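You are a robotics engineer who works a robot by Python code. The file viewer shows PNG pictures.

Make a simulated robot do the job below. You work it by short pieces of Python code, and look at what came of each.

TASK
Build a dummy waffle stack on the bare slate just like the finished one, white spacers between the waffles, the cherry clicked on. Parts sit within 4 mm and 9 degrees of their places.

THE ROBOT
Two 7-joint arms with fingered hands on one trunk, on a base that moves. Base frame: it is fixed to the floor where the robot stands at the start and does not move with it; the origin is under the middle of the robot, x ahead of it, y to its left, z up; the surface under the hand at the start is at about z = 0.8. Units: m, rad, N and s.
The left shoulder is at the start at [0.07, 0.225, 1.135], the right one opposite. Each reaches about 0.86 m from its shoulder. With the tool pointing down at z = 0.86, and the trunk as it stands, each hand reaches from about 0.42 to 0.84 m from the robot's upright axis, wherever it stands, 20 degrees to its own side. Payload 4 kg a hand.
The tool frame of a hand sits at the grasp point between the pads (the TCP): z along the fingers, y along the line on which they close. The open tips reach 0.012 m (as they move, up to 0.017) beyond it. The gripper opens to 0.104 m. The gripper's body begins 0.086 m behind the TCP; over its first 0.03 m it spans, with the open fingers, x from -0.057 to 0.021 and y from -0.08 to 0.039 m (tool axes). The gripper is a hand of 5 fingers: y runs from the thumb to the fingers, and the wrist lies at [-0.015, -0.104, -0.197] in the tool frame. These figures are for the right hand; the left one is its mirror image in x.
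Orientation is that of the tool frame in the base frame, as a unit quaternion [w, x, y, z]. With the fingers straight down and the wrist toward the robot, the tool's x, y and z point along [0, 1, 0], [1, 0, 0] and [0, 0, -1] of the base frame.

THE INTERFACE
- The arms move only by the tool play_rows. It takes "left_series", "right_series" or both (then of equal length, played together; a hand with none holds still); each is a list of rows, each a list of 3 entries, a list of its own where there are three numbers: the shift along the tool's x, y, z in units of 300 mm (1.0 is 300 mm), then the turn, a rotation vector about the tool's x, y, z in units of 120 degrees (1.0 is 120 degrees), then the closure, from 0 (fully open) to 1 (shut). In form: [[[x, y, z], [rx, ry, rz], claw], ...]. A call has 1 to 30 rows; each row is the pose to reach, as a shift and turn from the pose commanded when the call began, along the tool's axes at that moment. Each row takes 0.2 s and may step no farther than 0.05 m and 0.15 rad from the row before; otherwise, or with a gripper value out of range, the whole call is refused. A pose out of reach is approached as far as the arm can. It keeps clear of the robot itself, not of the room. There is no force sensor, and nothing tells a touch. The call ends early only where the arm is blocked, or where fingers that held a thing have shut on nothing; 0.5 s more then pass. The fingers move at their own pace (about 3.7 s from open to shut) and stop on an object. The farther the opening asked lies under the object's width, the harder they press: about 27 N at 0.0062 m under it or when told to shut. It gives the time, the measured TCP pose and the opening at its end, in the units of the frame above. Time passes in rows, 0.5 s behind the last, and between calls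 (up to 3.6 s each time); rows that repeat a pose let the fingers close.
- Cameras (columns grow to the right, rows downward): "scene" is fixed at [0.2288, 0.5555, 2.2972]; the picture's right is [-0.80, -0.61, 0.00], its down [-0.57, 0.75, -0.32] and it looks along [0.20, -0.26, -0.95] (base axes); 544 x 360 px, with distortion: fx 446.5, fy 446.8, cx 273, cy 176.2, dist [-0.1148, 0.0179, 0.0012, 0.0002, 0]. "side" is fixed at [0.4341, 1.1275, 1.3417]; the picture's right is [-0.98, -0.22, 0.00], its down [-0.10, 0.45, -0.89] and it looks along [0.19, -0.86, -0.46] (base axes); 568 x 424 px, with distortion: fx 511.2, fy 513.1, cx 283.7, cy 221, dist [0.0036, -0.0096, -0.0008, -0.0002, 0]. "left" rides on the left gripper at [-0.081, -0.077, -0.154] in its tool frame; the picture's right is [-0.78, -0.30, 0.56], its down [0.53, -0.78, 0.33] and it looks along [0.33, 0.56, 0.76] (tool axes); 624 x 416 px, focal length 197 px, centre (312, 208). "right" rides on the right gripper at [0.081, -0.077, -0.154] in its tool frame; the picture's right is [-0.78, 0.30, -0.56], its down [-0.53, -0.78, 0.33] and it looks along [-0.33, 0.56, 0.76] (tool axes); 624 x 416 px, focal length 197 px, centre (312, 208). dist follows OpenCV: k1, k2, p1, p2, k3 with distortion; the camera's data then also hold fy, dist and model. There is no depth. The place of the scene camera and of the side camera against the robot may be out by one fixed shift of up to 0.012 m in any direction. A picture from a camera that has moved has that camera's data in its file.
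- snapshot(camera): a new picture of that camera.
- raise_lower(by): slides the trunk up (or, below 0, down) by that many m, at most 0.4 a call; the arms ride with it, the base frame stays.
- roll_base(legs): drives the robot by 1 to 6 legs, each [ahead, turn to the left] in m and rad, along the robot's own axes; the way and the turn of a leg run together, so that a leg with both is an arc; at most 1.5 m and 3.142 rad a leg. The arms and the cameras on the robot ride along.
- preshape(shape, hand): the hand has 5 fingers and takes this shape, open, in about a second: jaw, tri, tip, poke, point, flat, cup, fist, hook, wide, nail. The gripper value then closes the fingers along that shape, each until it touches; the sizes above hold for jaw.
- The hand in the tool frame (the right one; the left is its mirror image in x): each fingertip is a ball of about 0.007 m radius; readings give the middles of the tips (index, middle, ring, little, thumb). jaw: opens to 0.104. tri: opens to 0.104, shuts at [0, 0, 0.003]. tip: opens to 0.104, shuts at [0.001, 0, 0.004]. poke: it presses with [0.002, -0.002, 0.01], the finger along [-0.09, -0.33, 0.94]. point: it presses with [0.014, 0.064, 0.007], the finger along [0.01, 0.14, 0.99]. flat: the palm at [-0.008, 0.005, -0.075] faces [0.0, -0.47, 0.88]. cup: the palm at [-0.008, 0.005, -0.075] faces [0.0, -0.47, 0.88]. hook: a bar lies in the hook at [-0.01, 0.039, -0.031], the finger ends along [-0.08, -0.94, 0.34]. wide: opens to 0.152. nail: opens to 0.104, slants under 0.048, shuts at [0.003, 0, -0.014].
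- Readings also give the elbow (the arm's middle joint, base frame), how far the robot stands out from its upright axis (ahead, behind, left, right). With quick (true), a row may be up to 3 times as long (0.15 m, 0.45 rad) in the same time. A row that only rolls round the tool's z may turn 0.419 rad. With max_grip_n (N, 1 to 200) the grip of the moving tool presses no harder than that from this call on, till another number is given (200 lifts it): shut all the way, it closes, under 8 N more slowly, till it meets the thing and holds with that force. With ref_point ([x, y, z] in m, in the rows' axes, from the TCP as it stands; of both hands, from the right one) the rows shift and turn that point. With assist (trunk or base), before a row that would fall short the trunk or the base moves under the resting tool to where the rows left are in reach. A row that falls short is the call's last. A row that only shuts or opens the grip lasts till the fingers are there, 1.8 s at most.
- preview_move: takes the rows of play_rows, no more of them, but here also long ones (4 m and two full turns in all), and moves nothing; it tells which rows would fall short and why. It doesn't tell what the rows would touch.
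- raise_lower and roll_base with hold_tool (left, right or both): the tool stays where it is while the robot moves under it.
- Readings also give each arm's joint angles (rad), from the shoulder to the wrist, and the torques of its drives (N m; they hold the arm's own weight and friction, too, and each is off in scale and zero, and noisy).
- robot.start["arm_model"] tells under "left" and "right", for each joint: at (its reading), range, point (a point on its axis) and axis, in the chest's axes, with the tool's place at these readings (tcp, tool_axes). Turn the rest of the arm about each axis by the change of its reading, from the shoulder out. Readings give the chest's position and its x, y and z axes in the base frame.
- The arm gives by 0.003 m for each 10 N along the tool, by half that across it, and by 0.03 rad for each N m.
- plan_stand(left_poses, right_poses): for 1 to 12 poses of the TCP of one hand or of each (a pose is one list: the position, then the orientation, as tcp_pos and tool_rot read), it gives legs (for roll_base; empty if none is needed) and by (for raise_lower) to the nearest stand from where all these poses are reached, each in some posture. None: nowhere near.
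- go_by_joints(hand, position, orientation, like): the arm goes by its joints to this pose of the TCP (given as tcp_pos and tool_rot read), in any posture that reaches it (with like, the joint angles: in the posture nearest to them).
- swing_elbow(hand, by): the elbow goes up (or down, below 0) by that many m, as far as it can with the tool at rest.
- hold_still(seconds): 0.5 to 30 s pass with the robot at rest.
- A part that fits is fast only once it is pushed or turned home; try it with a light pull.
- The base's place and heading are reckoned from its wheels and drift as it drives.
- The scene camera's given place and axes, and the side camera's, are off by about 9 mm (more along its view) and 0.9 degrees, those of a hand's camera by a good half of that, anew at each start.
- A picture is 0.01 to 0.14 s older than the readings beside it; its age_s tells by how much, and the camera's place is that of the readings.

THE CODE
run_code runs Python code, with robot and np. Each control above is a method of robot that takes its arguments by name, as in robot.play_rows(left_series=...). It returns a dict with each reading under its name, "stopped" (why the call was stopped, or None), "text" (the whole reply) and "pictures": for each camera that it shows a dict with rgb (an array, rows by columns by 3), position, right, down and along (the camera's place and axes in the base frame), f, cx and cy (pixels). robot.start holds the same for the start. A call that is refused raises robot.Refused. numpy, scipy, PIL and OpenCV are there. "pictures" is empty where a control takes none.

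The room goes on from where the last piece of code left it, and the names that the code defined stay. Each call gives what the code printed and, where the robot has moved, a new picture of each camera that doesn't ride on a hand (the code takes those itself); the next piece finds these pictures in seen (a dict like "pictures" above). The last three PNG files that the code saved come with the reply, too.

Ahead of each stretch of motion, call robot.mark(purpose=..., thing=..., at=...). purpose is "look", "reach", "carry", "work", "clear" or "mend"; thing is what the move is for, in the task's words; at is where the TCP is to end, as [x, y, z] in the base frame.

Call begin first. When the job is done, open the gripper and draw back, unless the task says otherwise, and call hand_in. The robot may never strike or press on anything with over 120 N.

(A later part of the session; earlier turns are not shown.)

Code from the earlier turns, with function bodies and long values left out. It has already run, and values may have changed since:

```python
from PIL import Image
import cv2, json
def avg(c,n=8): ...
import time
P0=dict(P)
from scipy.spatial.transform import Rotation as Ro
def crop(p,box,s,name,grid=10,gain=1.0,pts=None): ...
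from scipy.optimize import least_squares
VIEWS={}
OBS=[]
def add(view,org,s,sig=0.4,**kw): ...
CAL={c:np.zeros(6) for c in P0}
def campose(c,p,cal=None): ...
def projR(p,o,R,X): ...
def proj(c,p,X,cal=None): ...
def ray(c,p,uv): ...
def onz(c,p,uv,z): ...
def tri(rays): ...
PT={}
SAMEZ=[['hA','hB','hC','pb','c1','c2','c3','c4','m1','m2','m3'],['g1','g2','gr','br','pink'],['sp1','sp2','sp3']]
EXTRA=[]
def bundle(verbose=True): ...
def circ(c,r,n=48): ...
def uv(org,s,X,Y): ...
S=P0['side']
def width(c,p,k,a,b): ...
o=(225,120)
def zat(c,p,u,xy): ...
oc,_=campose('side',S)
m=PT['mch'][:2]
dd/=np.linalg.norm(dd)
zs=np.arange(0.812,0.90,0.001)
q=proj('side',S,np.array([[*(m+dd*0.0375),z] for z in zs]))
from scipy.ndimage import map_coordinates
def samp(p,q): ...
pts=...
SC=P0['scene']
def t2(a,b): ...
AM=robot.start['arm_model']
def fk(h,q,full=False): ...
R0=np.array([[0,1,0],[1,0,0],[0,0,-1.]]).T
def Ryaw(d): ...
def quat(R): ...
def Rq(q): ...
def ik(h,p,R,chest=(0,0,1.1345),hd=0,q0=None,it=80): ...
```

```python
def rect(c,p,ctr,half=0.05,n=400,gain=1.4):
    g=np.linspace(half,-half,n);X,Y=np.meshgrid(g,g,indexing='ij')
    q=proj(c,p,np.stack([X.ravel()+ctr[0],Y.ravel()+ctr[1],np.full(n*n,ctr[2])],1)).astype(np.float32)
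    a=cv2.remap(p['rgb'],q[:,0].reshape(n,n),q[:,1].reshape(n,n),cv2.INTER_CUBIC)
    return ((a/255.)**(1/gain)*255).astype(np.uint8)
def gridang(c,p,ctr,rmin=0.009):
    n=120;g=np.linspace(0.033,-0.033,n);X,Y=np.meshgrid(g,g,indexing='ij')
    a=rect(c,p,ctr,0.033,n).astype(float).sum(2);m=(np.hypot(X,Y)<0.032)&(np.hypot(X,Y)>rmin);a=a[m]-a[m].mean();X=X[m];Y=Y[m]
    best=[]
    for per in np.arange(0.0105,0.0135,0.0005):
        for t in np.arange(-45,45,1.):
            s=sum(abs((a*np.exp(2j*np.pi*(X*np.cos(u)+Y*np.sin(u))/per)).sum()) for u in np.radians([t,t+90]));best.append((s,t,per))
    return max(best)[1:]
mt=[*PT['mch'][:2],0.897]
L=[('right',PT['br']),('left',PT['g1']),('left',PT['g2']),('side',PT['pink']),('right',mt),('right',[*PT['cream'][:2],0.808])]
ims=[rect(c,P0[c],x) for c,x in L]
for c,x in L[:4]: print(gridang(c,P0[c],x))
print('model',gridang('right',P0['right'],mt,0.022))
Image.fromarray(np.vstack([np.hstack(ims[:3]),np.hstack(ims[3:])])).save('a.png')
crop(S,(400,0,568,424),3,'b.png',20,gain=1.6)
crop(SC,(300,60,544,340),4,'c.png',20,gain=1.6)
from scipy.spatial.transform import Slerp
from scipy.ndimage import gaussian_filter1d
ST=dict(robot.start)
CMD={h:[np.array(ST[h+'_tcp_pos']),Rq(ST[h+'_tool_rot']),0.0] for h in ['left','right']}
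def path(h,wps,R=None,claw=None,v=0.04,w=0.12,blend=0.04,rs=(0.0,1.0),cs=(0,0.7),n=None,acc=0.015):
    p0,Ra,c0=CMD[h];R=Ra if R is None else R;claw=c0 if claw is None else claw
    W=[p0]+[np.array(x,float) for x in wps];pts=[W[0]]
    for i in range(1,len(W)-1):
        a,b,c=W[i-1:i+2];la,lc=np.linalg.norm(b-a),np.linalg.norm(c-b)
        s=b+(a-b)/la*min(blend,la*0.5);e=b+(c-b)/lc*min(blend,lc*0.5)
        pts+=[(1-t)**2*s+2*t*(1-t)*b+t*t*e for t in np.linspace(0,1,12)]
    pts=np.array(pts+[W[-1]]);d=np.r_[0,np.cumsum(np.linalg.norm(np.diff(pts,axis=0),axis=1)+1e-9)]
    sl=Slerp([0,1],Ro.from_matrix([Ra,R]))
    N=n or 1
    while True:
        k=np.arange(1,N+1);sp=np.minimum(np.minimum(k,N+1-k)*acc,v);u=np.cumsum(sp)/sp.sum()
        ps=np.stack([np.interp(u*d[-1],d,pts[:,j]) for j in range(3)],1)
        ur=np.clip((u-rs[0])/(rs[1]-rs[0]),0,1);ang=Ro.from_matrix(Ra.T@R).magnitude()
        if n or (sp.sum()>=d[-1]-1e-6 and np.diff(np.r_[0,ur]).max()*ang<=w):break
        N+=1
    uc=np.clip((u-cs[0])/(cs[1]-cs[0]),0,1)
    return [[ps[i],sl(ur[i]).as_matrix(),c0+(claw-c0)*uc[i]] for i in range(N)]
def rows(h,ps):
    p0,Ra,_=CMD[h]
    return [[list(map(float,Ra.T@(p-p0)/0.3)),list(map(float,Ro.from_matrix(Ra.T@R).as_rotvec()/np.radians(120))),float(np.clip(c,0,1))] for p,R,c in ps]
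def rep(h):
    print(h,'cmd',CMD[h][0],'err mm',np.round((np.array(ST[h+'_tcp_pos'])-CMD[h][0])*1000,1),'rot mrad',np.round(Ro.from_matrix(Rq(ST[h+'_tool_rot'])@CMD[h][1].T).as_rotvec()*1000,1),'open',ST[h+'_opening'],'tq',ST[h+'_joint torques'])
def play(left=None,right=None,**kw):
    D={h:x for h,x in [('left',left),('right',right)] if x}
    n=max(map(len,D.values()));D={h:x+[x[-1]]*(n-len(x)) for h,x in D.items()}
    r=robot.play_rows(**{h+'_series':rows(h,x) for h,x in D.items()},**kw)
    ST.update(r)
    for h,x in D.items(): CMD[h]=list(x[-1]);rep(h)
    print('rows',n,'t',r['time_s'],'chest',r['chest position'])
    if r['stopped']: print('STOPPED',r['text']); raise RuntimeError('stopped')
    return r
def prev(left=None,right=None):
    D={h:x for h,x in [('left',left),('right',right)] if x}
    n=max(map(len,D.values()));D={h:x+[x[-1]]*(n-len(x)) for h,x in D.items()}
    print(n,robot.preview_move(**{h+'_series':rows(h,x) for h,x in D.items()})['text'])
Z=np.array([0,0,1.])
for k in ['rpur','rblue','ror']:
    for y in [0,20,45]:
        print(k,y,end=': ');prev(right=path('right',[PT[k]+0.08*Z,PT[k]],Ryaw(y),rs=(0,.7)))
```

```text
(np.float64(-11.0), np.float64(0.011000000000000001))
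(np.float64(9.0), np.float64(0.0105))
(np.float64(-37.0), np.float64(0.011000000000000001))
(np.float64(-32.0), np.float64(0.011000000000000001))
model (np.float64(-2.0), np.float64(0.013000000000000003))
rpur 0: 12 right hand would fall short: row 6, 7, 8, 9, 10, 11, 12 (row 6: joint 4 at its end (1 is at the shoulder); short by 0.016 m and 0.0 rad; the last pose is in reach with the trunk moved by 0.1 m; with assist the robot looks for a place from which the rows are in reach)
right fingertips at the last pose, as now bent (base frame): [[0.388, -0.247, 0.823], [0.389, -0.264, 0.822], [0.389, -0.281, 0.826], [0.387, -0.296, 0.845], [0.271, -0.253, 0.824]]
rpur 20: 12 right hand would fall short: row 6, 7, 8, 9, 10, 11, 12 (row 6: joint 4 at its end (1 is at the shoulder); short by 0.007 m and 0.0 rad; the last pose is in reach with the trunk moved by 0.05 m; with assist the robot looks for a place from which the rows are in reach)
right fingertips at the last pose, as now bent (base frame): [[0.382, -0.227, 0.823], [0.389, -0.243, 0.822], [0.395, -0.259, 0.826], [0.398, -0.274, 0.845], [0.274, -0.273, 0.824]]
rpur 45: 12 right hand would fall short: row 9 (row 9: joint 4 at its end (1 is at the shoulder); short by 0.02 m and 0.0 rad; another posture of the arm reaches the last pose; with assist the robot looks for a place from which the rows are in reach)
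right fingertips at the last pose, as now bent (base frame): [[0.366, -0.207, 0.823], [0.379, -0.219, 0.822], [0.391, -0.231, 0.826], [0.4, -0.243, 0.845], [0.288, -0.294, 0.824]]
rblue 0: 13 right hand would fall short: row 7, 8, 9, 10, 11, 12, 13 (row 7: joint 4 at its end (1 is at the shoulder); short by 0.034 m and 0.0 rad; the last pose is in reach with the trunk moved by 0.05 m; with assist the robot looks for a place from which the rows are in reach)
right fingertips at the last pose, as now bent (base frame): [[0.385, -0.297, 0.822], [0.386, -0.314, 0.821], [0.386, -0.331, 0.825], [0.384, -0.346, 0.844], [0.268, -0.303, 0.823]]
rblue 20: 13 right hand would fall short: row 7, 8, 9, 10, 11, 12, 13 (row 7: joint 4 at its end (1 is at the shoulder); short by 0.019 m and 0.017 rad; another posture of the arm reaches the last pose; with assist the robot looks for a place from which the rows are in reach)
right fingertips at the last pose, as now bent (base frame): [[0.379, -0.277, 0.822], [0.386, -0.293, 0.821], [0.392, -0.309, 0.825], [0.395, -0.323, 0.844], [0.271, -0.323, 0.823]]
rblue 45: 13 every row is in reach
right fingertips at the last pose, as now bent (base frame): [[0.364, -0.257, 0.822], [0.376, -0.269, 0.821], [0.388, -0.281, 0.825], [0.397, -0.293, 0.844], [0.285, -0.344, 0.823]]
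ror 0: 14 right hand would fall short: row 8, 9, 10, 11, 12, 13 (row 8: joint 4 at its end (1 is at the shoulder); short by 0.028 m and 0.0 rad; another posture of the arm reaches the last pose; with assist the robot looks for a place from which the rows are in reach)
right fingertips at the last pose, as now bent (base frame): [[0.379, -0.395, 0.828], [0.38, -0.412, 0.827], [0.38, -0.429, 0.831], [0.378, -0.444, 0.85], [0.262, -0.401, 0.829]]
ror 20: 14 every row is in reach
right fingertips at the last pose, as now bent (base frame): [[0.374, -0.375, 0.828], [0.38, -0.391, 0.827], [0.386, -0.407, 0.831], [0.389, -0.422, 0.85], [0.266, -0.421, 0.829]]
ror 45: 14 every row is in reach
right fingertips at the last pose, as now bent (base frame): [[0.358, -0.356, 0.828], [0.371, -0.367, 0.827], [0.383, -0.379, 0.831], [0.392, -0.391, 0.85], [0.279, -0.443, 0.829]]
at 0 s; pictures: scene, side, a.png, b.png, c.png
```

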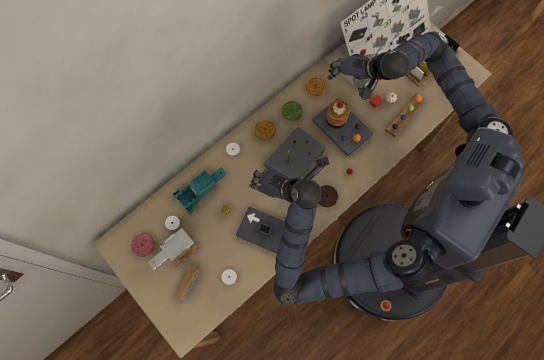

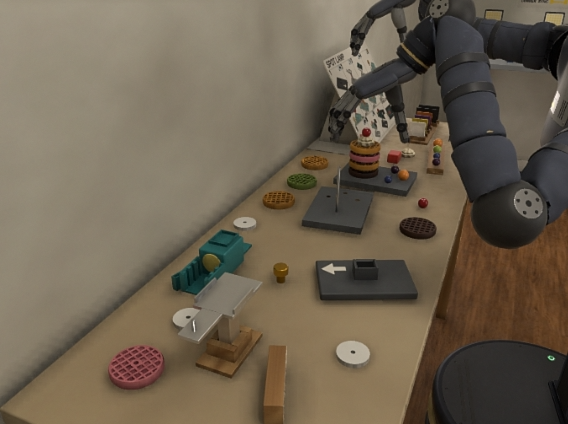

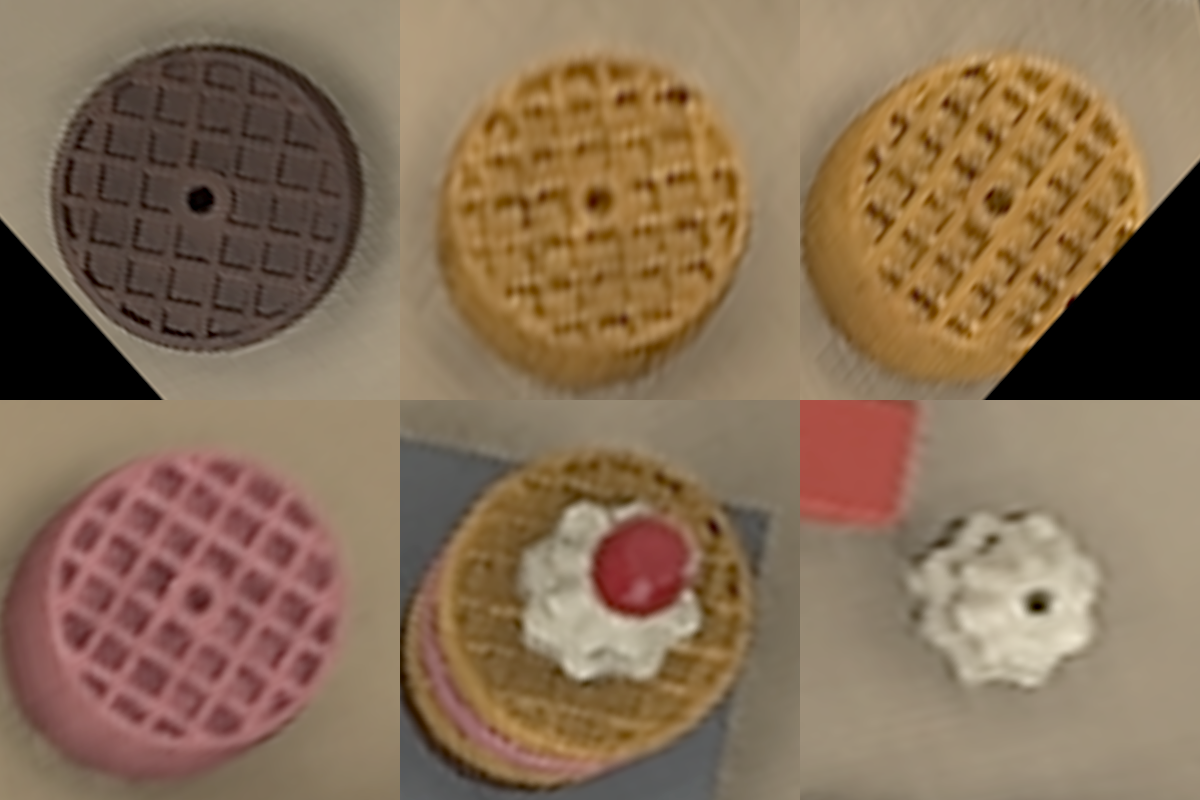

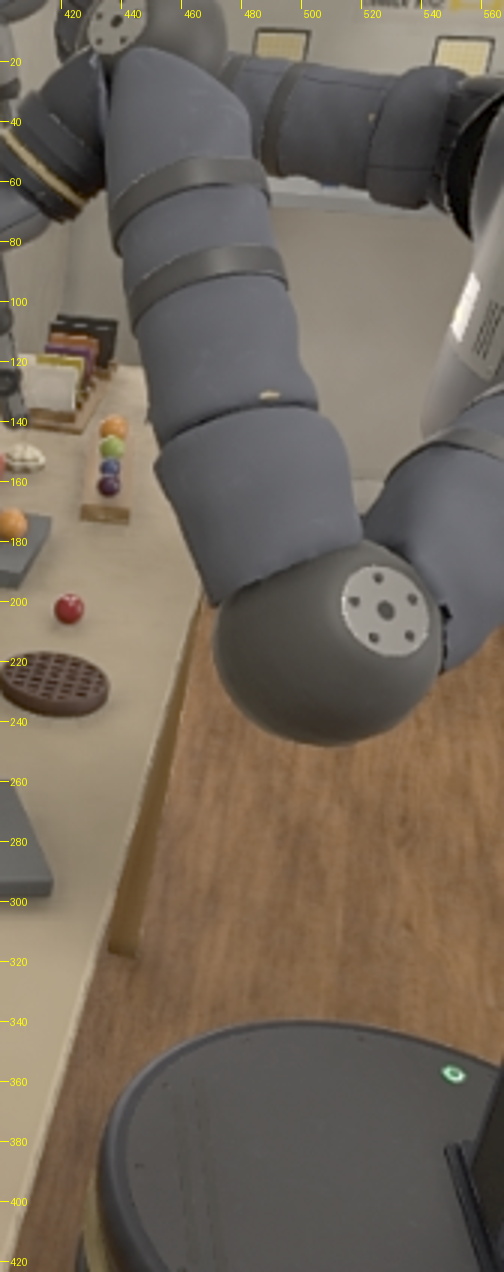

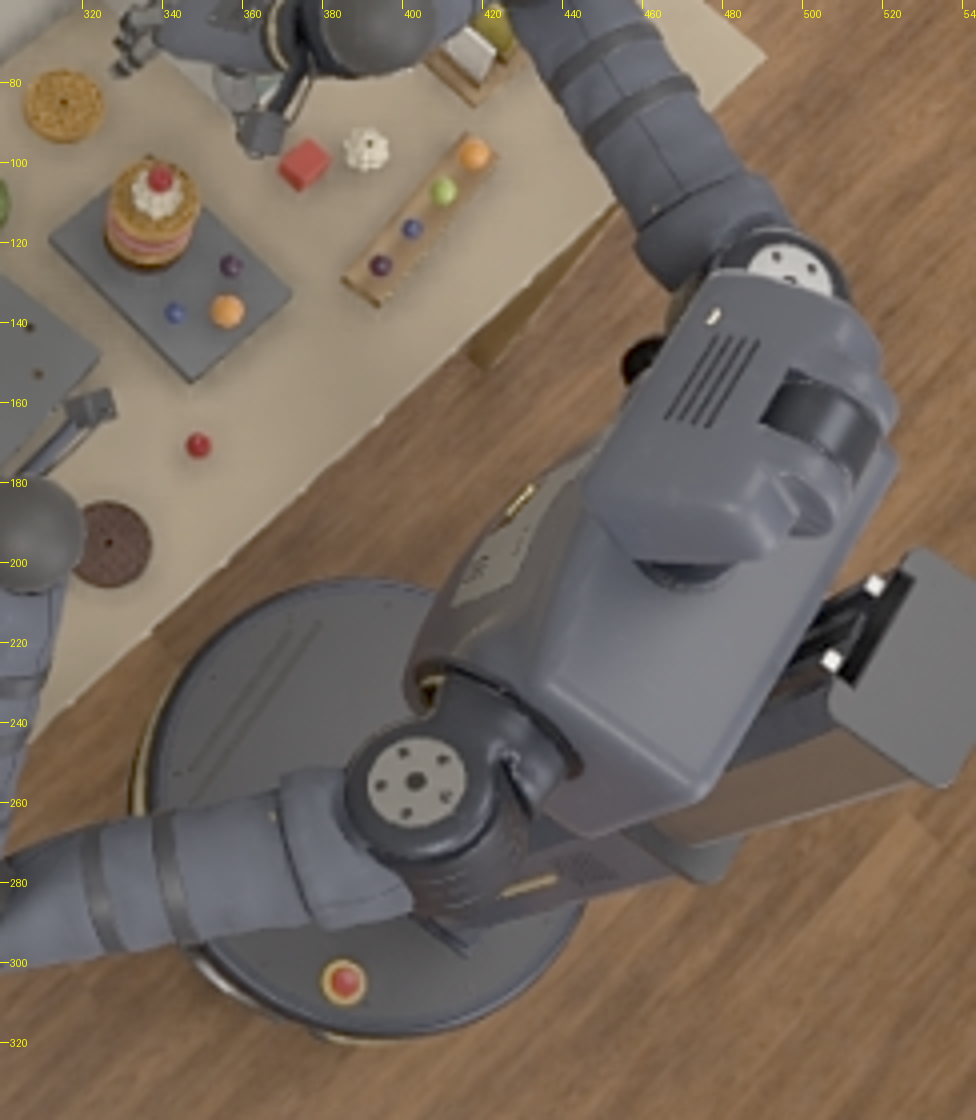

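```python
def mark(p,t,at): robot.mark(purpose=p,thing=t,at=[float(x) for x in at])
mark('reach','purple fruit',PT['rpur'])
r=robot.raise_lower(by=0.15);ST.update(r)
r=robot.preshape(shape='tri',hand='right');ST.update(r);print(r['text'])
for h in CMD: CMD[h][0]=CMD[h][0]+0.15*Z;rep(h)
def look(c,name,n=4):
    p=avg(c,n);VIEWS[name]=(c,p)
    if c in CMD: p['tcp']=np.array(ST[c+'_tcp_pos']);p['R']=Rq(ST[c+'_tool_rot']);p['tips']=np.array(ST[c+'_fingertips']);p['cmd']=[np.copy(x) for x in CMD[c]]
    return p
p=look('right','r1');crop(p,(0,0,624,416),2,'a.png',20,1.3)
p=look('left','l1');crop(p,(0,0,624,416),2,'b.png',20,1.3)
prev(right=path('right',[PT['rpur']+[0.05,0,0.14],PT['rpur']+0.05*Z],Ryaw(20),0.55,rs=(0,.7)))
```

```text
time_s: 3.3
left_tcp_pos: [0.486, 0.246, 1.2019]
left_tool_rot: [-0.001, 0.707, 0.707, -0.001]
left_opening: 0.1037
left_shape: jaw
left_fingertips: [[-0.006, 0.0582, 0.0029], [0.0113, 0.0587, 0.0037], [0.0276, 0.0599, -0.0003], [0.0433, 0.0569, -0.0196], [-0.0004, -0.0593, 0.0019]]
left_joint angles: [1.011, 0.782, -0.421, 2.173, 0.967, -2.007, 0.782]
left_joint torques: [13.58, 1.68, 3.97, 0.25, -0.45, 0.59, 0.02]
left_elbow: [0.2829, 0.4532, 1.1751]
right_tcp_pos: [0.4959, -0.1149, 1.2821]
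right_tool_rot: [0.0, 0.707, 0.707, 0.0]
right_opening: 0.1022
right_shape: tri
right_fingertips: [[0.0087, 0.0578, 0.0029], [-0.0085, 0.0592, 0.0034], [-0.0246, -0.0071, -0.0498], [-0.037, -0.0093, -0.056], [-0.0004, -0.0607, 0.0026]]
right_joint angles: [1.58, 0.541, -0.92, 1.97, 1.145, -2.009, 1.155]
right_joint torques: [14.77, -2.39, 5.63, -0.12, -0.76, 0.51, -0.22]
right_elbow: [0.3633, -0.3795, 1.299]
trunk travel left (down, up): [-0.78, 0.16]
robot x, y, heading: [0.002, -0.0019, -0.003]
stands out: [0.572, 0.27, 0.531, 0.458]
chest position: [0.0, 0.0009, 1.2858]
chest axes: [[1.0, 0.0, 0.0], [0.0, 1.0, -0.0001], [0.0, 0.0001, 1.0]]
left cmd [0.4863 0.247  1.2022] err mm [-0.3 -1.  -0.3] rot mrad [0. 0. 0.] open 0.1037 tq [13.58, 1.68, 3.97, 0.25, -0.45, 0.59, 0.02]
right cmd [ 0.4957 -0.1136  1.2813] err mm [ 0.2 -1.3  0.8] rot mrad [0. 0. 0.] open 0.1022 tq [14.77, -2.39, 5.63, -0.12, -0.76, 0.51, -0.22]
14 every row is in reach
right fingertips at the last pose, as now bent (base frame): [[0.381, -0.224, 0.873], [0.388, -0.241, 0.872], [0.332, -0.279, 0.926], [0.334, -0.291, 0.932], [0.273, -0.273, 0.874]]
at 3 s; pictures: scene, side, a.png, b.png
```

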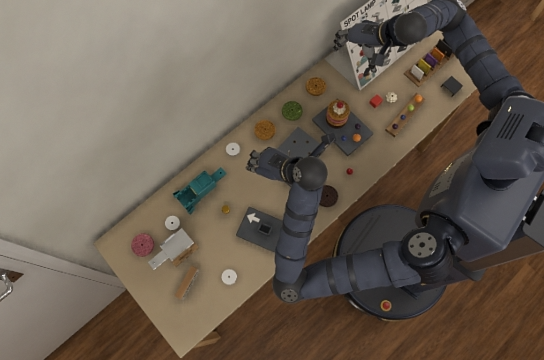

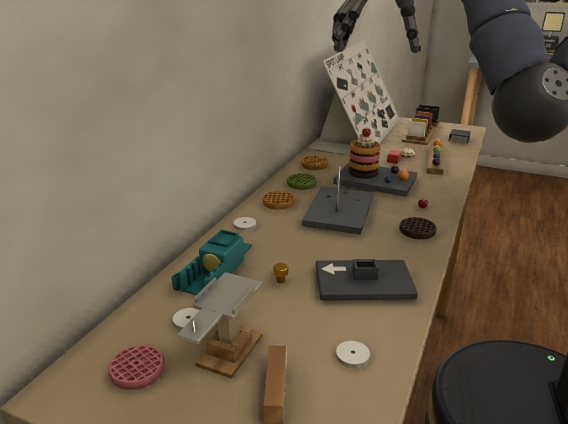

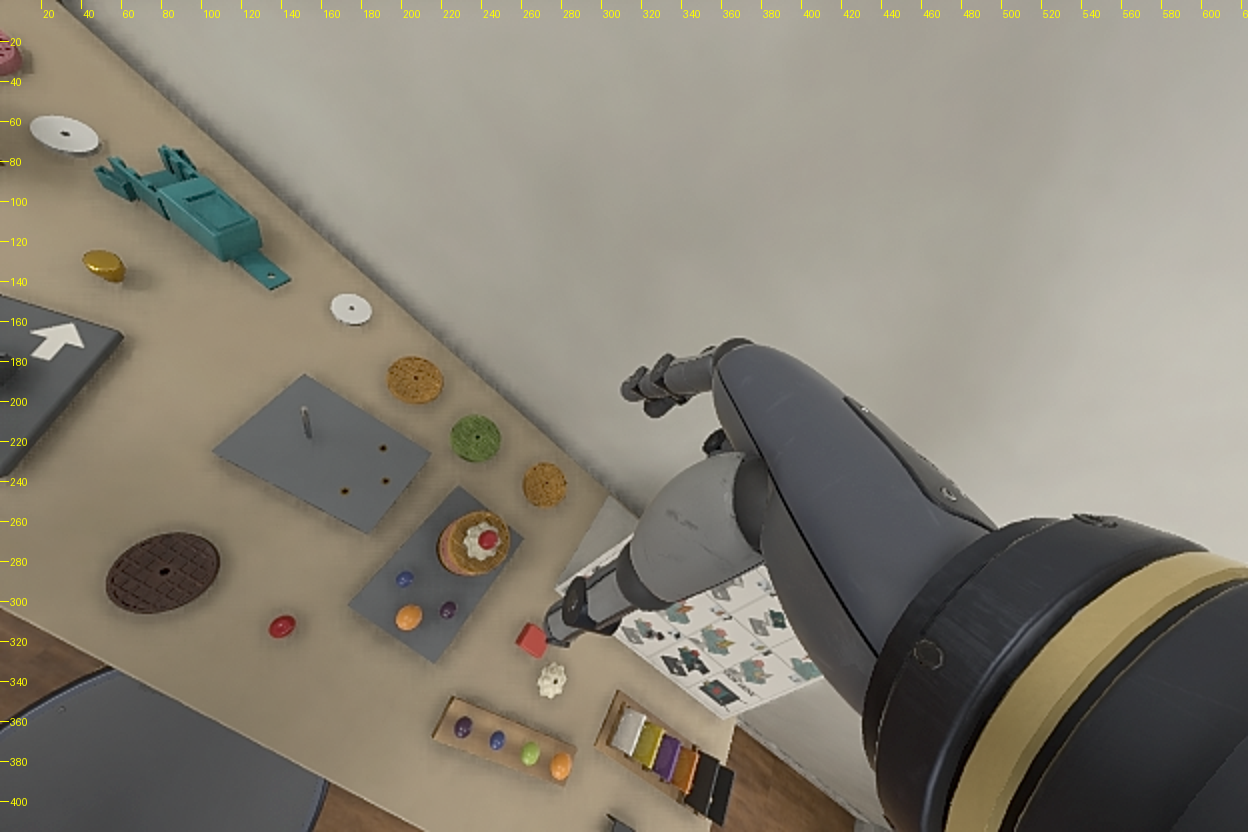

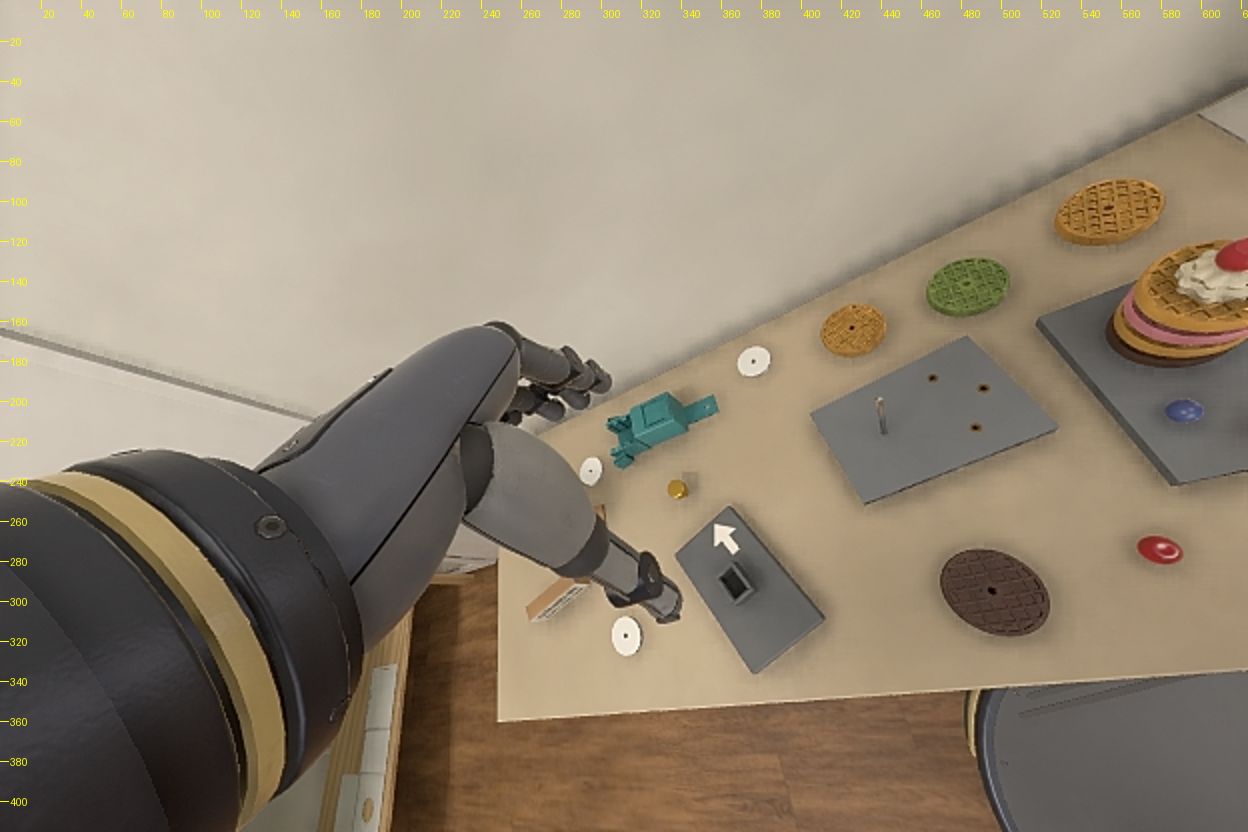

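```python
def find_hole(c,p,X,search=0.004,r=0.0032):
    n=81;half=0.012;g=np.linspace(half,-half,n);GX,GY=np.meshgrid(g,g,indexing='ij')
    a=rect(c,p,X,half,n,1.0).astype(float).sum(2)
    b=cv2.GaussianBlur(a,(0,0),r/2/(2*half/n));b[np.hypot(GX,GY)>search]=1e9
    i=np.unravel_index(b.argmin(),b.shape);x,y=GX[i],GY[i]
    for it in range(5):
        d=np.hypot(GX-x,GY-y);bg=np.median(a[(d>r*1.35)&(d<r*1.75)]);lo=a[d<r].min()
        w=np.clip(((bg-a)/(bg-lo+1e-6)-0.15)/0.45,0,1)*(d<r*1.5);x,y=(w*GX).sum()/w.sum(),(w*GY).sum()/w.sum()
    Xn=np.array(X)+[x,y,0];return proj(c,p,Xn)[0],Xn,(bg-lo)/bg
def find_ball(c,p,X,r,search=0.006,dbg=None):
    o,Rc=campose(c,p);d=np.array(X)-o;D=np.linalg.norm(d);d/=D
    e1=Rc[:,0]-d*(d@Rc[:,0]);e1/=np.linalg.norm(e1);e2=np.cross(d,e1)
    n=161;half=r*1.4+search;g=np.linspace(-half,half,n);B,A=np.meshgrid(g,g,indexing='ij')
    q=proj(c,p,np.array(X)+A.reshape(-1,1)*e1+B.reshape(-1,1)*e2).astype(np.float32)
    im=cv2.remap(p['rgb'],q[:,0].reshape(n,n),q[:,1].reshape(n,n),cv2.INTER_CUBIC);a=cv2.GaussianBlur(im.astype(np.float32),(0,0),1.0)
    gx=cv2.Sobel(a,-1,1,0);gy=cv2.Sobel(a,-1,0,1);th=np.linspace(0,2*np.pi,72,endpoint=False);cs,sn=np.cos(th),np.sin(th);px=2*half/(n-1)
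    def score(V):
        u=((V[:,0:1]+V[:,2:3]*cs+half)/px).astype(np.float32);v=((V[:,1:2]+V[:,2:3]*sn+half)/px).astype(np.float32)
        G=cv2.remap(gx,u,v,1)*cs[None,:,None]+cv2.remap(gy,u,v,1)*sn[None,:,None]
        return (np.linalg.norm(G,axis=2)**0.7).sum(1)
    best=np.array([0,0,r])
    for s_,sr in [(search,r*0.1),(search/7,r*0.04)]:
        V=best+np.array(np.meshgrid(np.linspace(-s_,s_,21),np.linspace(-s_,s_,21),np.linspace(-sr,sr,7))).reshape(3,-1).T
        best=V[score(V).argmax()]
    Xn=np.array(X)+best[0]*e1+best[1]*e2
    if dbg is not None:
        im=cv2.resize(((im/255.)**(1/1.4)*255).astype(np.uint8),None,fx=2,fy=2)
        for t in th[::3]: cv2.circle(im,(int(round(2*(best[0]+best[2]*np.cos(t)+half)/px+.5)),int(round(2*(best[1]+best[2]*np.sin(t)+half)/px+.5))),1,(0,255,255),-1)
        dbg.append(im)
    return proj(c,p,Xn)[0],Xn,best[2]
RAD=dict(cherry=.011,mch=.011,mblue=.009,rblue=.009,mpur=.010,rpur=.010,mor=.0135,ror=.0135,rgr=.0115)
def auto(view,names,search=0.004,dbg=None):
    c,p=VIEWS[view];s=''
    for k in names:
        q=proj(c,p,PT[k])[0]
        if not(6<q[0]<p['rgb'].shape[1]-6 and 6<q[1]<p['rgb'].shape[0]-6): continue
        if k in RAD: u,Xn,z=find_ball(c,p,PT[k],RAD[k],search,dbg)
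        else: u,Xn,z=find_hole(c,p,PT[k],search,0.0026 if k[0]=='h' else 0.0033)
        OBS[:]=[o for o in OBS if o[:2]!=(view,k)];OBS.append((view,k,u,0.35));s+=f'{k}{np.round(u-q,1)}{z:.4f} '
    print(view,s)
VO={};EPOCH={}
def bundle(verbose=True):
    cnt={}
    for o in OBS: cnt[o[1]]=cnt.get(o[1],0)+1
    names=sorted(k for k in cnt if cnt[k]>1);cams=list(CAL)
    for k in names:
        if k not in PT: PT[k]=tri([ray(*VIEWS[v],uv_) for v,kk,uv_,_ in OBS if kk==k])
    byv={}
    for o in OBS:
        if o[1] in names: byv.setdefault(o[0],[]).append(o)
    ob=[o for v in byv for o in byv[v]];hv=[v for v in byv if VIEWS[v][0] in CMD];n0=24+3*len(names)
    x0=np.concatenate([CAL[c] for c in cams]+[PT[k] for k in names]+[VO.get(v,np.zeros(6)) for v in hv])
    base={v:campose(*VIEWS[v],np.zeros(6)) for v in byv}
    UV={v:(np.array([o[2] for o in x]),np.array([[o[3]] for o in x])) for v,x in byv.items()}
    def un(x): return {c:x[6*i:6*i+6] for i,c in enumerate(cams)},{k:x[24+3*i:27+3*i] for i,k in enumerate(names)},{v:x[n0+6*i:n0+6*i+6] for i,v in enumerate(hv)}
    def res(x):
        cal,pt,vo=un(x);r=[]
        for v,os_ in byv.items():
            c,p=VIEWS[v];k=cal[c]+vo.get(v,0);o,R=base[v]
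            r.append(((projR(p,o+R@k[:3],R@cv2.Rodrigues(k[3:].copy())[0],np.array([pt[o_[1]] for o_ in os_]))-UV[v][0])/UV[v][1]).ravel())
        for c in cams: r.append(cal[c]/([.008,.008,.012,.01,.01,.01] if c in('scene','side') else [.003,.003,.004,.006,.006,.006]))
        for v in hv: r.append(vo[v]/[.0005,.0005,.0005,.001,.001,.001])
        for g in SAMEZ:
            z=np.array([pt[k][2] for k in g if k in pt]);r.append((z-z.mean())/0.0003)
        r.append((pt['pt'][:2]-pt['pb'][:2])/0.0002)
        for f in EXTRA: r.append(f(cal,pt))
        return np.concatenate(r)
    s=least_squares(res,x0,x_scale=0.001,loss='soft_l1',f_scale=2)
    cal,pt,vo=un(s.x);CAL.update(cal);PT.update(pt);VO.update(vo)
    sc,sp,_=un(np.sqrt(np.diag(np.linalg.inv(s.jac.T@s.jac))));r=res(s.x)
    if verbose:
        for c in cams: print(c,np.round(cal[c]*1000,1),np.round(sc[c]*1000,1))
        for k in names:
            if verbose is True or k in verbose: print(k,np.round(pt[k],4),np.round(sp[k]*1000,1))
        print('rms',np.sqrt(np.mean(r[:2*len(ob)]**2)))
        for i,o in enumerate(ob):
            if np.linalg.norm(r[2*i:2*i+2])>2.5: print('big',o[:2],r[2*i:2*i+2]*o[3])
auto('r1',['sp1','sp2','g1','gr','hA','hB','hC','br','cherry','cream','mblue','mor','mpur','mch','rpur','rblue','rgr','ror'])
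auto('l1',['sp1','sp2','sp3','g1','g2','hA','hB','hC','br','cherry','mblue'])
bundle(['rpur','pb','cream'])
mark('reach','purple fruit',PT['rpur'])
play(right=path('right',[PT['rpur']+[0.05,0,0.14],PT['rpur']+0.05*Z],Ryaw(20),0.6,rs=(0,.7)))
p=look('right','r2');print(ST['right_fingertips'],ST['right_joint angles'])
def tipsW(p): return p['tcp']+p['tips']@p['R'].T
crop(p,(0,0,624,416),2,'a.png',20,1.3,pts=proj('right',p,np.array(list(PT.values()))))
crop(p,(240,190,360,310),9,'b.png',10,1.5,pts=proj('right',p,tipsW(p)))
```

```text
r1 sp1[-0.3 -0.9]0.9109 sp2[-0.5 -1.3]1.0000 g1[-0.4 -0.8]0.8893 gr[-0.3 -0.5]1.0000 hA[-0.5 -0.7]0.9926 hB[-0.7 -0.6]0.9804 hC[-0.7 -0.7]0.9634 br[-0.9 -1. ]1.0000 cherry[-0.7 -0.8]0.0112 cream[-0.5 -0.4]0.9742 mblue[-1.1 -1.2]0.0081 mor[-0.6 -0.8]0.0141 mpur[-0.8 -0.5]0.0100 mch[-0.9 -0.5]0.0114 rpur[-0.8 -0.6]0.0105 rblue[-0.8 -0.5]0.0096 rgr[-0.4  0.1]0.0103 ror[-0.8 -0.4]0.0138 
l1 sp1[-0.8  0.3]0.8908 sp2[-0.8  0.5]0.7504 sp3[-0.6  0. ]0.9926 g1[-1.2  0.1]0.9585 g2[-2.1  0.1]0.8576 hA[-1.6 -0.3]0.9511 hB[-1.5 -0.2]0.9760 hC[-1.6 -0.2]0.9838 br[-1.4 -0.4]1.0000 cherry[-1.5 -0.9]0.0114 mblue[-2.5 -0.6]0.0094 
scene [ -7.   -4.4   4.4   2.3 -15.8   1.3] [6.3 6.3 5.5 4.1 4.2 3.7]
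side [-7.7  3.1  9.  -1.2 -2.4 -3.9] [4.7 4.2 5.3 2.6 3.6 3.2]
left [ 0.1  6.2 -1.5 -1.9  4.6 -1.9] [2.3 3.1 2.7 3.2 3.2 3.3]
right [ 3.3 -0.8  0.7 -7.5  3.8 -9.3] [2.8 2.4 2.8 3.3 3.2 3.4]
cream [ 0.4056 -0.3588  0.8204] [3.5 5.7 8.2]
pb [0.5564 0.0917 0.8168] [3.  2.7 3.5]
rpur [ 0.329  -0.2544  0.8264] [3.3 3.3 3.8]
rms 0.3122633204823098
right cmd [ 0.329  -0.2544  0.8764] err mm [ 2.1 -1.   0.9] rot mrad [-4.4  0.7  3.6] open 0.0426 tq [4.64, 5.75, 4.12, 4.51, -0.57, 0.53, -0.18]
rows 14 t 6.9 chest [0.0012, 0.0008, 1.2868]
[[0.008, 0.0289, 0.0036], [-0.009, 0.0285, 0.0041], [-0.0253, -0.0075, -0.0562], [-0.0358, -0.0084, -0.0621], [-0.0006, -0.0287, 0.0025]] [0.672, 1.4, -1.571, 2.358, 0.077, -0.752, 1.239]
at 7 s; pictures: scene, side, a.png, b.png
```

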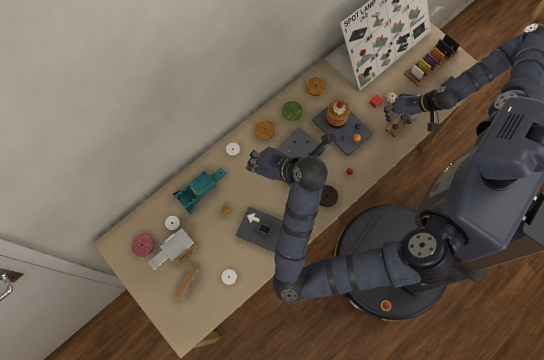

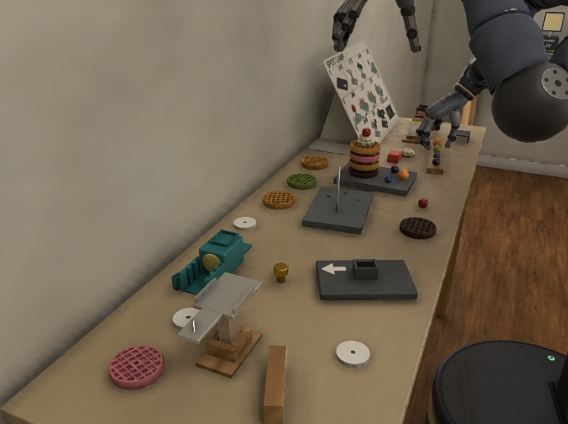

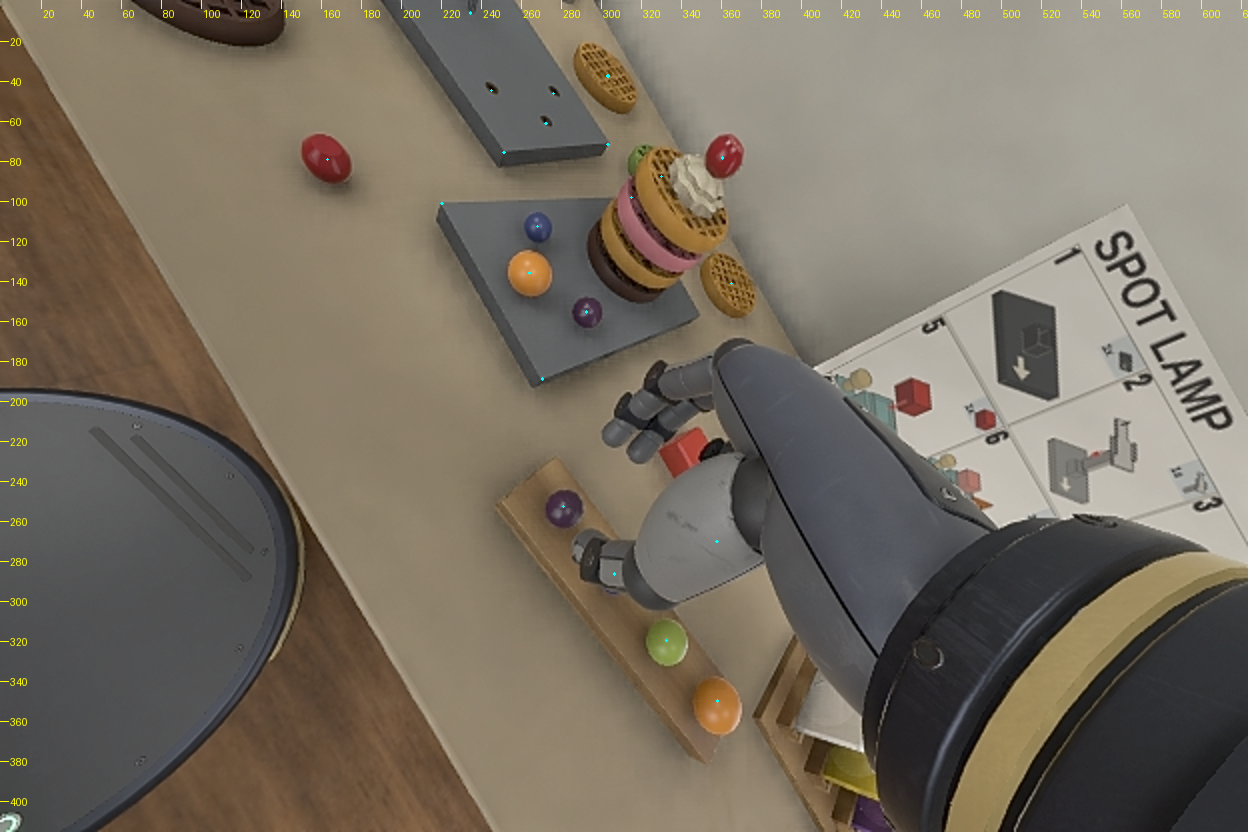

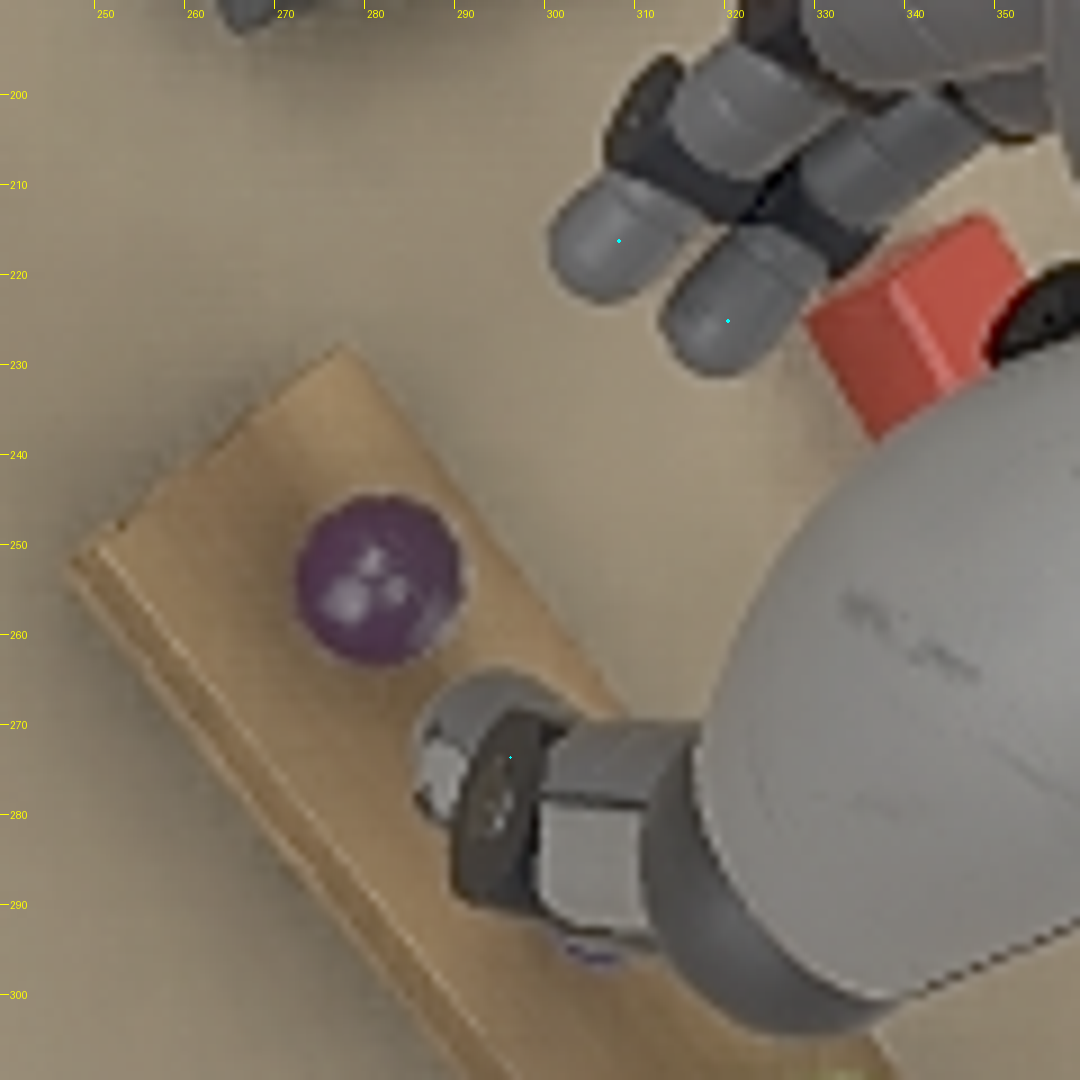

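```python
TIPOBS=[]
def addtips(view,org,s,**kw):
    c,p=VIEWS[view]
    for k,q in kw.items(): TIPOBS.append((c,p,tipsW(p)[dict(i=0,m=1,t=4)[k]],uv(org,s,*q),campose(c,p,np.zeros(6))))
def tipres(cal,pt):
    return np.concatenate([(projR(p,o+R@cal[c][:3],R@cv2.Rodrigues(cal[c][3:].copy())[0],X)[0]-u)/0.7 for c,p,X,u,(o,R) in TIPOBS])
EXTRA[:]=[tipres]
addtips('r2',(240,190),9,i=(606,246),m=(718,320),t=(497,750))
dbg=[];RAD.update(rpur=.0108,mpur=.0108,mor=.014,ror=.014,rblue=.0095,mblue=.0095,cherry=.0113,mch=.0113,rgr=.012)
auto('r2',['hA','hB','hC','cherry','mblue','mor','mpur','mch','rpur','rgr','ror'],0.005,dbg)
OBS[:]=[o for o in OBS if o[:2] not in [('r1','mblue'),('r1','rgr')]]
Image.fromarray(np.vstack([np.hstack(dbg[:4]),np.hstack(dbg[4:8])])).save('a.png')
t=time.time();bundle();print(time.time()-t,VO['r2'])
crop(p,(280,55,400,165),9,'b.png',10,1.5)
```

```text
r2 hA[ 0.3 -1.4]1.0000 hB[-0.5 -1.8]1.0000 hC[ 0.  -1.1]1.0000 cherry[-0.1 -0.2]0.0117 mblue[0.4 0.6]0.0097 mor[0.4 0.4]0.0142 mpur[0.5 0.3]0.0107 mch[ 0.9 -0.3]0.0119 rpur[0.4 1. ]0.0104 rgr[0.2 0.6]0.0122 ror[-0.2  1.8]0.0140 
scene [ -8.1  -4.8   6.4   2.7 -13.5   0.2] [6.  6.2 4.  4.  3.8 3. ]
side [-4.2  0.5 12.5 -0.9 -3.2 -3.9] [4.  3.1 3.9 2.5 2.9 2.8]
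left [ 0.3  5.8 -3.7 -2.7  6.  -2.6] [1.7 1.8 1.8 3.  2.8 2.6]
right [  4.7  -1.4  -0.5  -9.8   3.2 -11.8] [0.6 0.7 1.9 2.  2.7 2.4]
arrow [0.5516 0.3286 0.8198] [2.  1.6 2. ]
br [0.3757 0.1051 0.815 ] [1.5 1.1 2. ]
c1 [0.6222 0.1456 0.82  ] [1.9 1.6 1.8]
c2 [ 0.6102 -0.0423  0.82  ] [1.6 1.5 1.8]
c3 [ 0.4814 -0.0345  0.82  ] [1.4 1.2 1.8]
c4 [0.4939 0.153  0.82  ] [1.7 1.4 1.7]
cherry [ 0.3636 -0.017   0.8122] [1.3 1.  1.7]
cream [ 0.4046 -0.3604  0.8222] [1.3 4.8 7.7]
g1 [0.7016 0.0377 0.8151] [1.7 1.4 2. ]
g2 [ 0.6592 -0.2233  0.8151] [1.5 1.6 2. ]
gr [ 0.6694 -0.0856  0.8151] [1.5 1.4 2. ]
hA [0.5847 0.0136 0.82  ] [1.4 1.1 1.7]
hB [ 0.5477 -0.0138  0.8201] [1.3 1.1 1.7]
hC [0.5149 0.0181 0.82  ] [1.3 1.1 1.7]
lamp [0.7237 0.2632 0.8079] [2.8 1.8 3.7]
m1 [ 0.5882 -0.0985  0.82  ] [1.6 1.4 1.8]
m2 [ 0.4039 -0.0619  0.82  ] [1.5 1.5 1.8]
m3 [ 0.3781 -0.1895  0.82  ] [1.5 1.7 1.8]
mblue [ 0.4508 -0.1019  0.8286] [1.2 0.9 1.7]
mch [ 0.517  -0.151   0.9314] [1.2 0.9 1.7]
mor [ 0.4139 -0.1306  0.8327] [1.2 0.9 1.8]
mpur [ 0.4365 -0.1705  0.8299] [1.2 0.9 1.8]
pb [0.5545 0.0904 0.82  ] [1.5 1.2 1.8]
pink [0.7704 0.6243 0.8151] [2.9 2.6 2. ]
pt [0.5545 0.0904 0.9277] [1.5 1.2 2.2]
rblue [ 0.325  -0.3059  0.8275] [1.3 1.5 2.3]
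rgr [ 0.3221 -0.3555  0.8305] [1.2 1.3 2.1]
ror [ 0.3193 -0.4053  0.8327] [1.3 1.4 2.1]
rpur [ 0.3279 -0.2559  0.8288] [1.2 0.9 1.9]
sp1 [0.747  0.1668 0.8093] [1.9 1.6 1.9]
sp2 [0.7409 0.5037 0.8092] [2.5 2.1 1.9]
sp3 [0.4705 0.5255 0.8093] [2.4 1.9 1.9]
rms 0.327902804666231
0.7189979553222656 [-0.0002 -0.      0.0001 -0.0005 -0.      0.0001]
at 7 s; pictures: a.png, b.png
```

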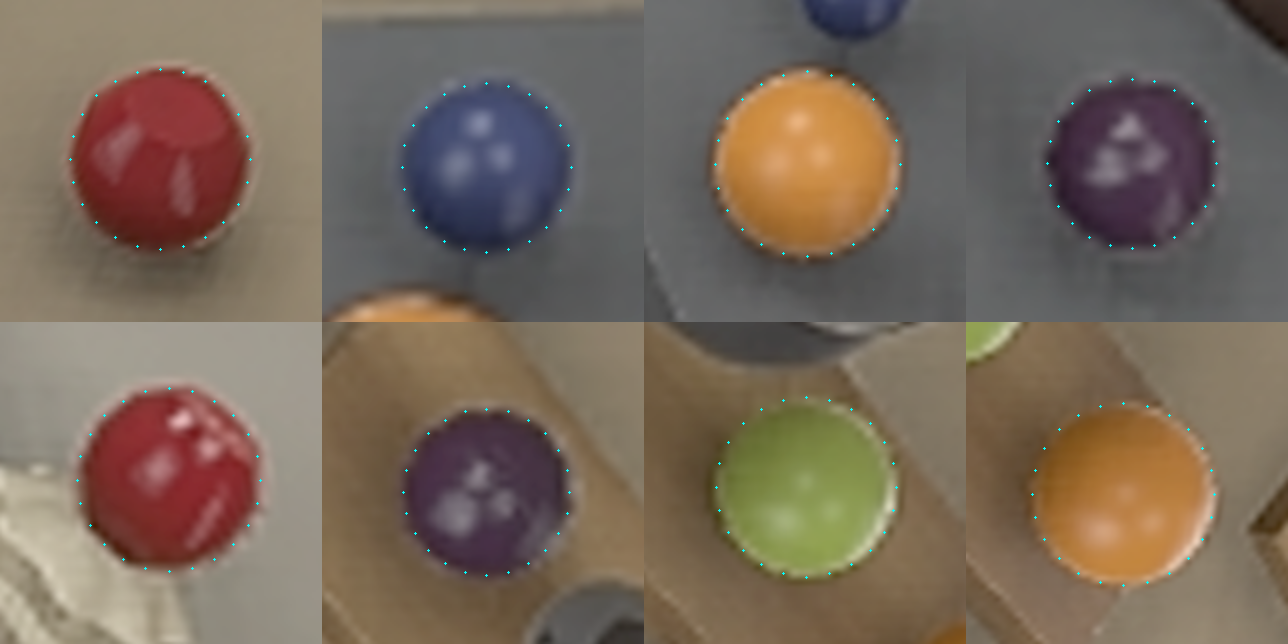

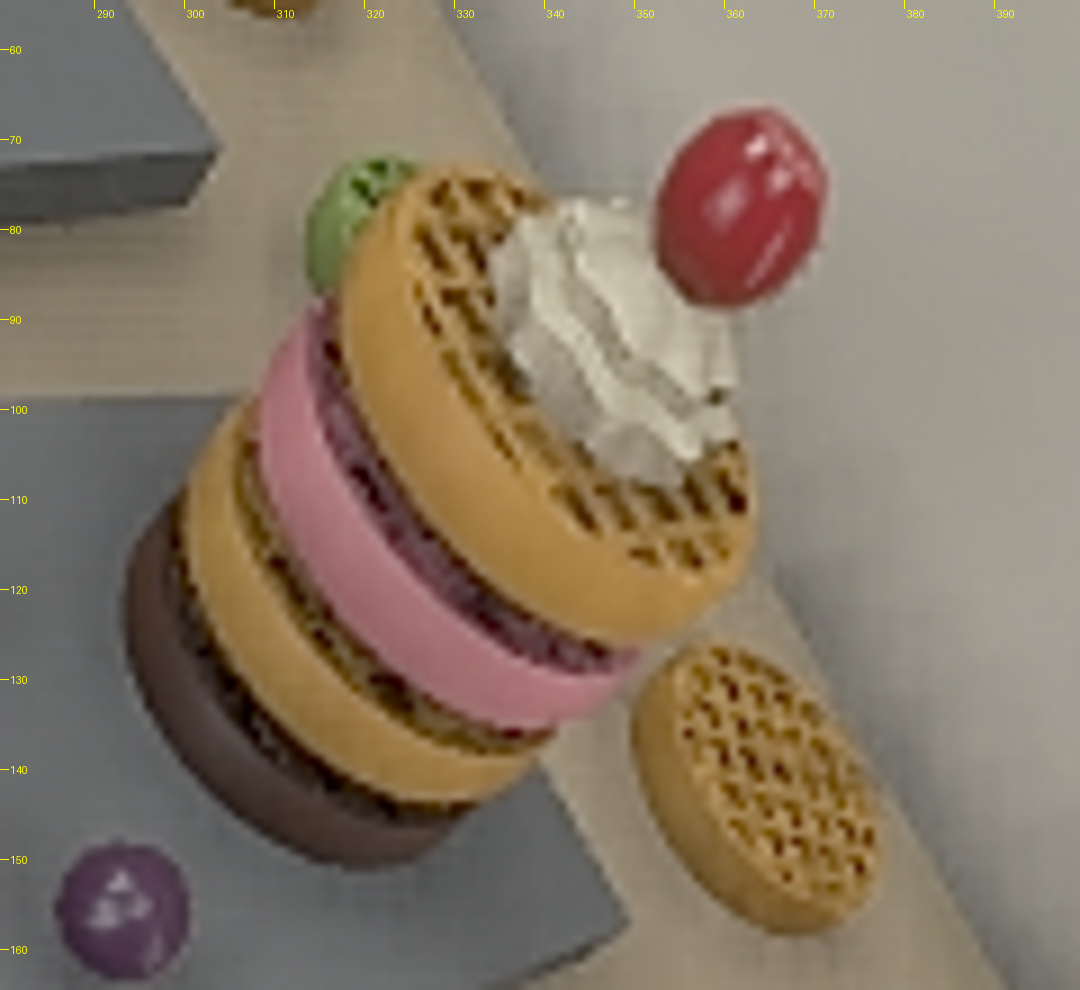

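```python
BIAS={'right':np.array([0.0016,-0.001,0.0008]),'left':np.zeros(3)}
def hold(h,claw,ps=None,n=1):
    l=(ps[-1] if ps else CMD[h]);return (ps or [])+[[l[0],l[1],claw]]*n
g=PT['rpur']+[0,0.0004,0.0038]-BIAS['right']
mark('reach','purple fruit',g)
play(right=hold('right',1.0,path('right',[g],claw=0.7)),max_grip_n=10)
p=look('right','r3');print(ST['right_fingertips'])
dbg=[];u,X,r=find_ball('right',p,PT['rpur'],0.0104,0.004,dbg);print(X-PT['rpur'],r,p['R'].T@(X-p['tcp']))
crop(p,(240,190,360,310),9,'b.png',10,1.5,pts=proj('right',p,np.vstack([tipsW(p),PT['rpur']])))
```

```text
right cmd [ 0.3263 -0.2545  0.8318] err mm [-0.3 -1.8  1.5] rot mrad [-3.3  2.3  1.9] open 0.0126 tq [4.97, 6.16, 3.9, 4.78, -0.53, 0.33, -0.21]
rows 4 t 9.6 chest [0.0012, 0.001, 1.2865]
[[0.0089, 0.0119, 0.0041], [-0.0084, 0.0139, 0.004], [-0.0251, -0.006, -0.0603], [-0.0364, -0.007, -0.0656], [0.0002, -0.0141, 0.0021]]
[-0.0016 -0.0001 -0.0009] 0.0104 [0.0001 0.0004 0.0054]
at 10 s; pictures: scene, side, b.png
```

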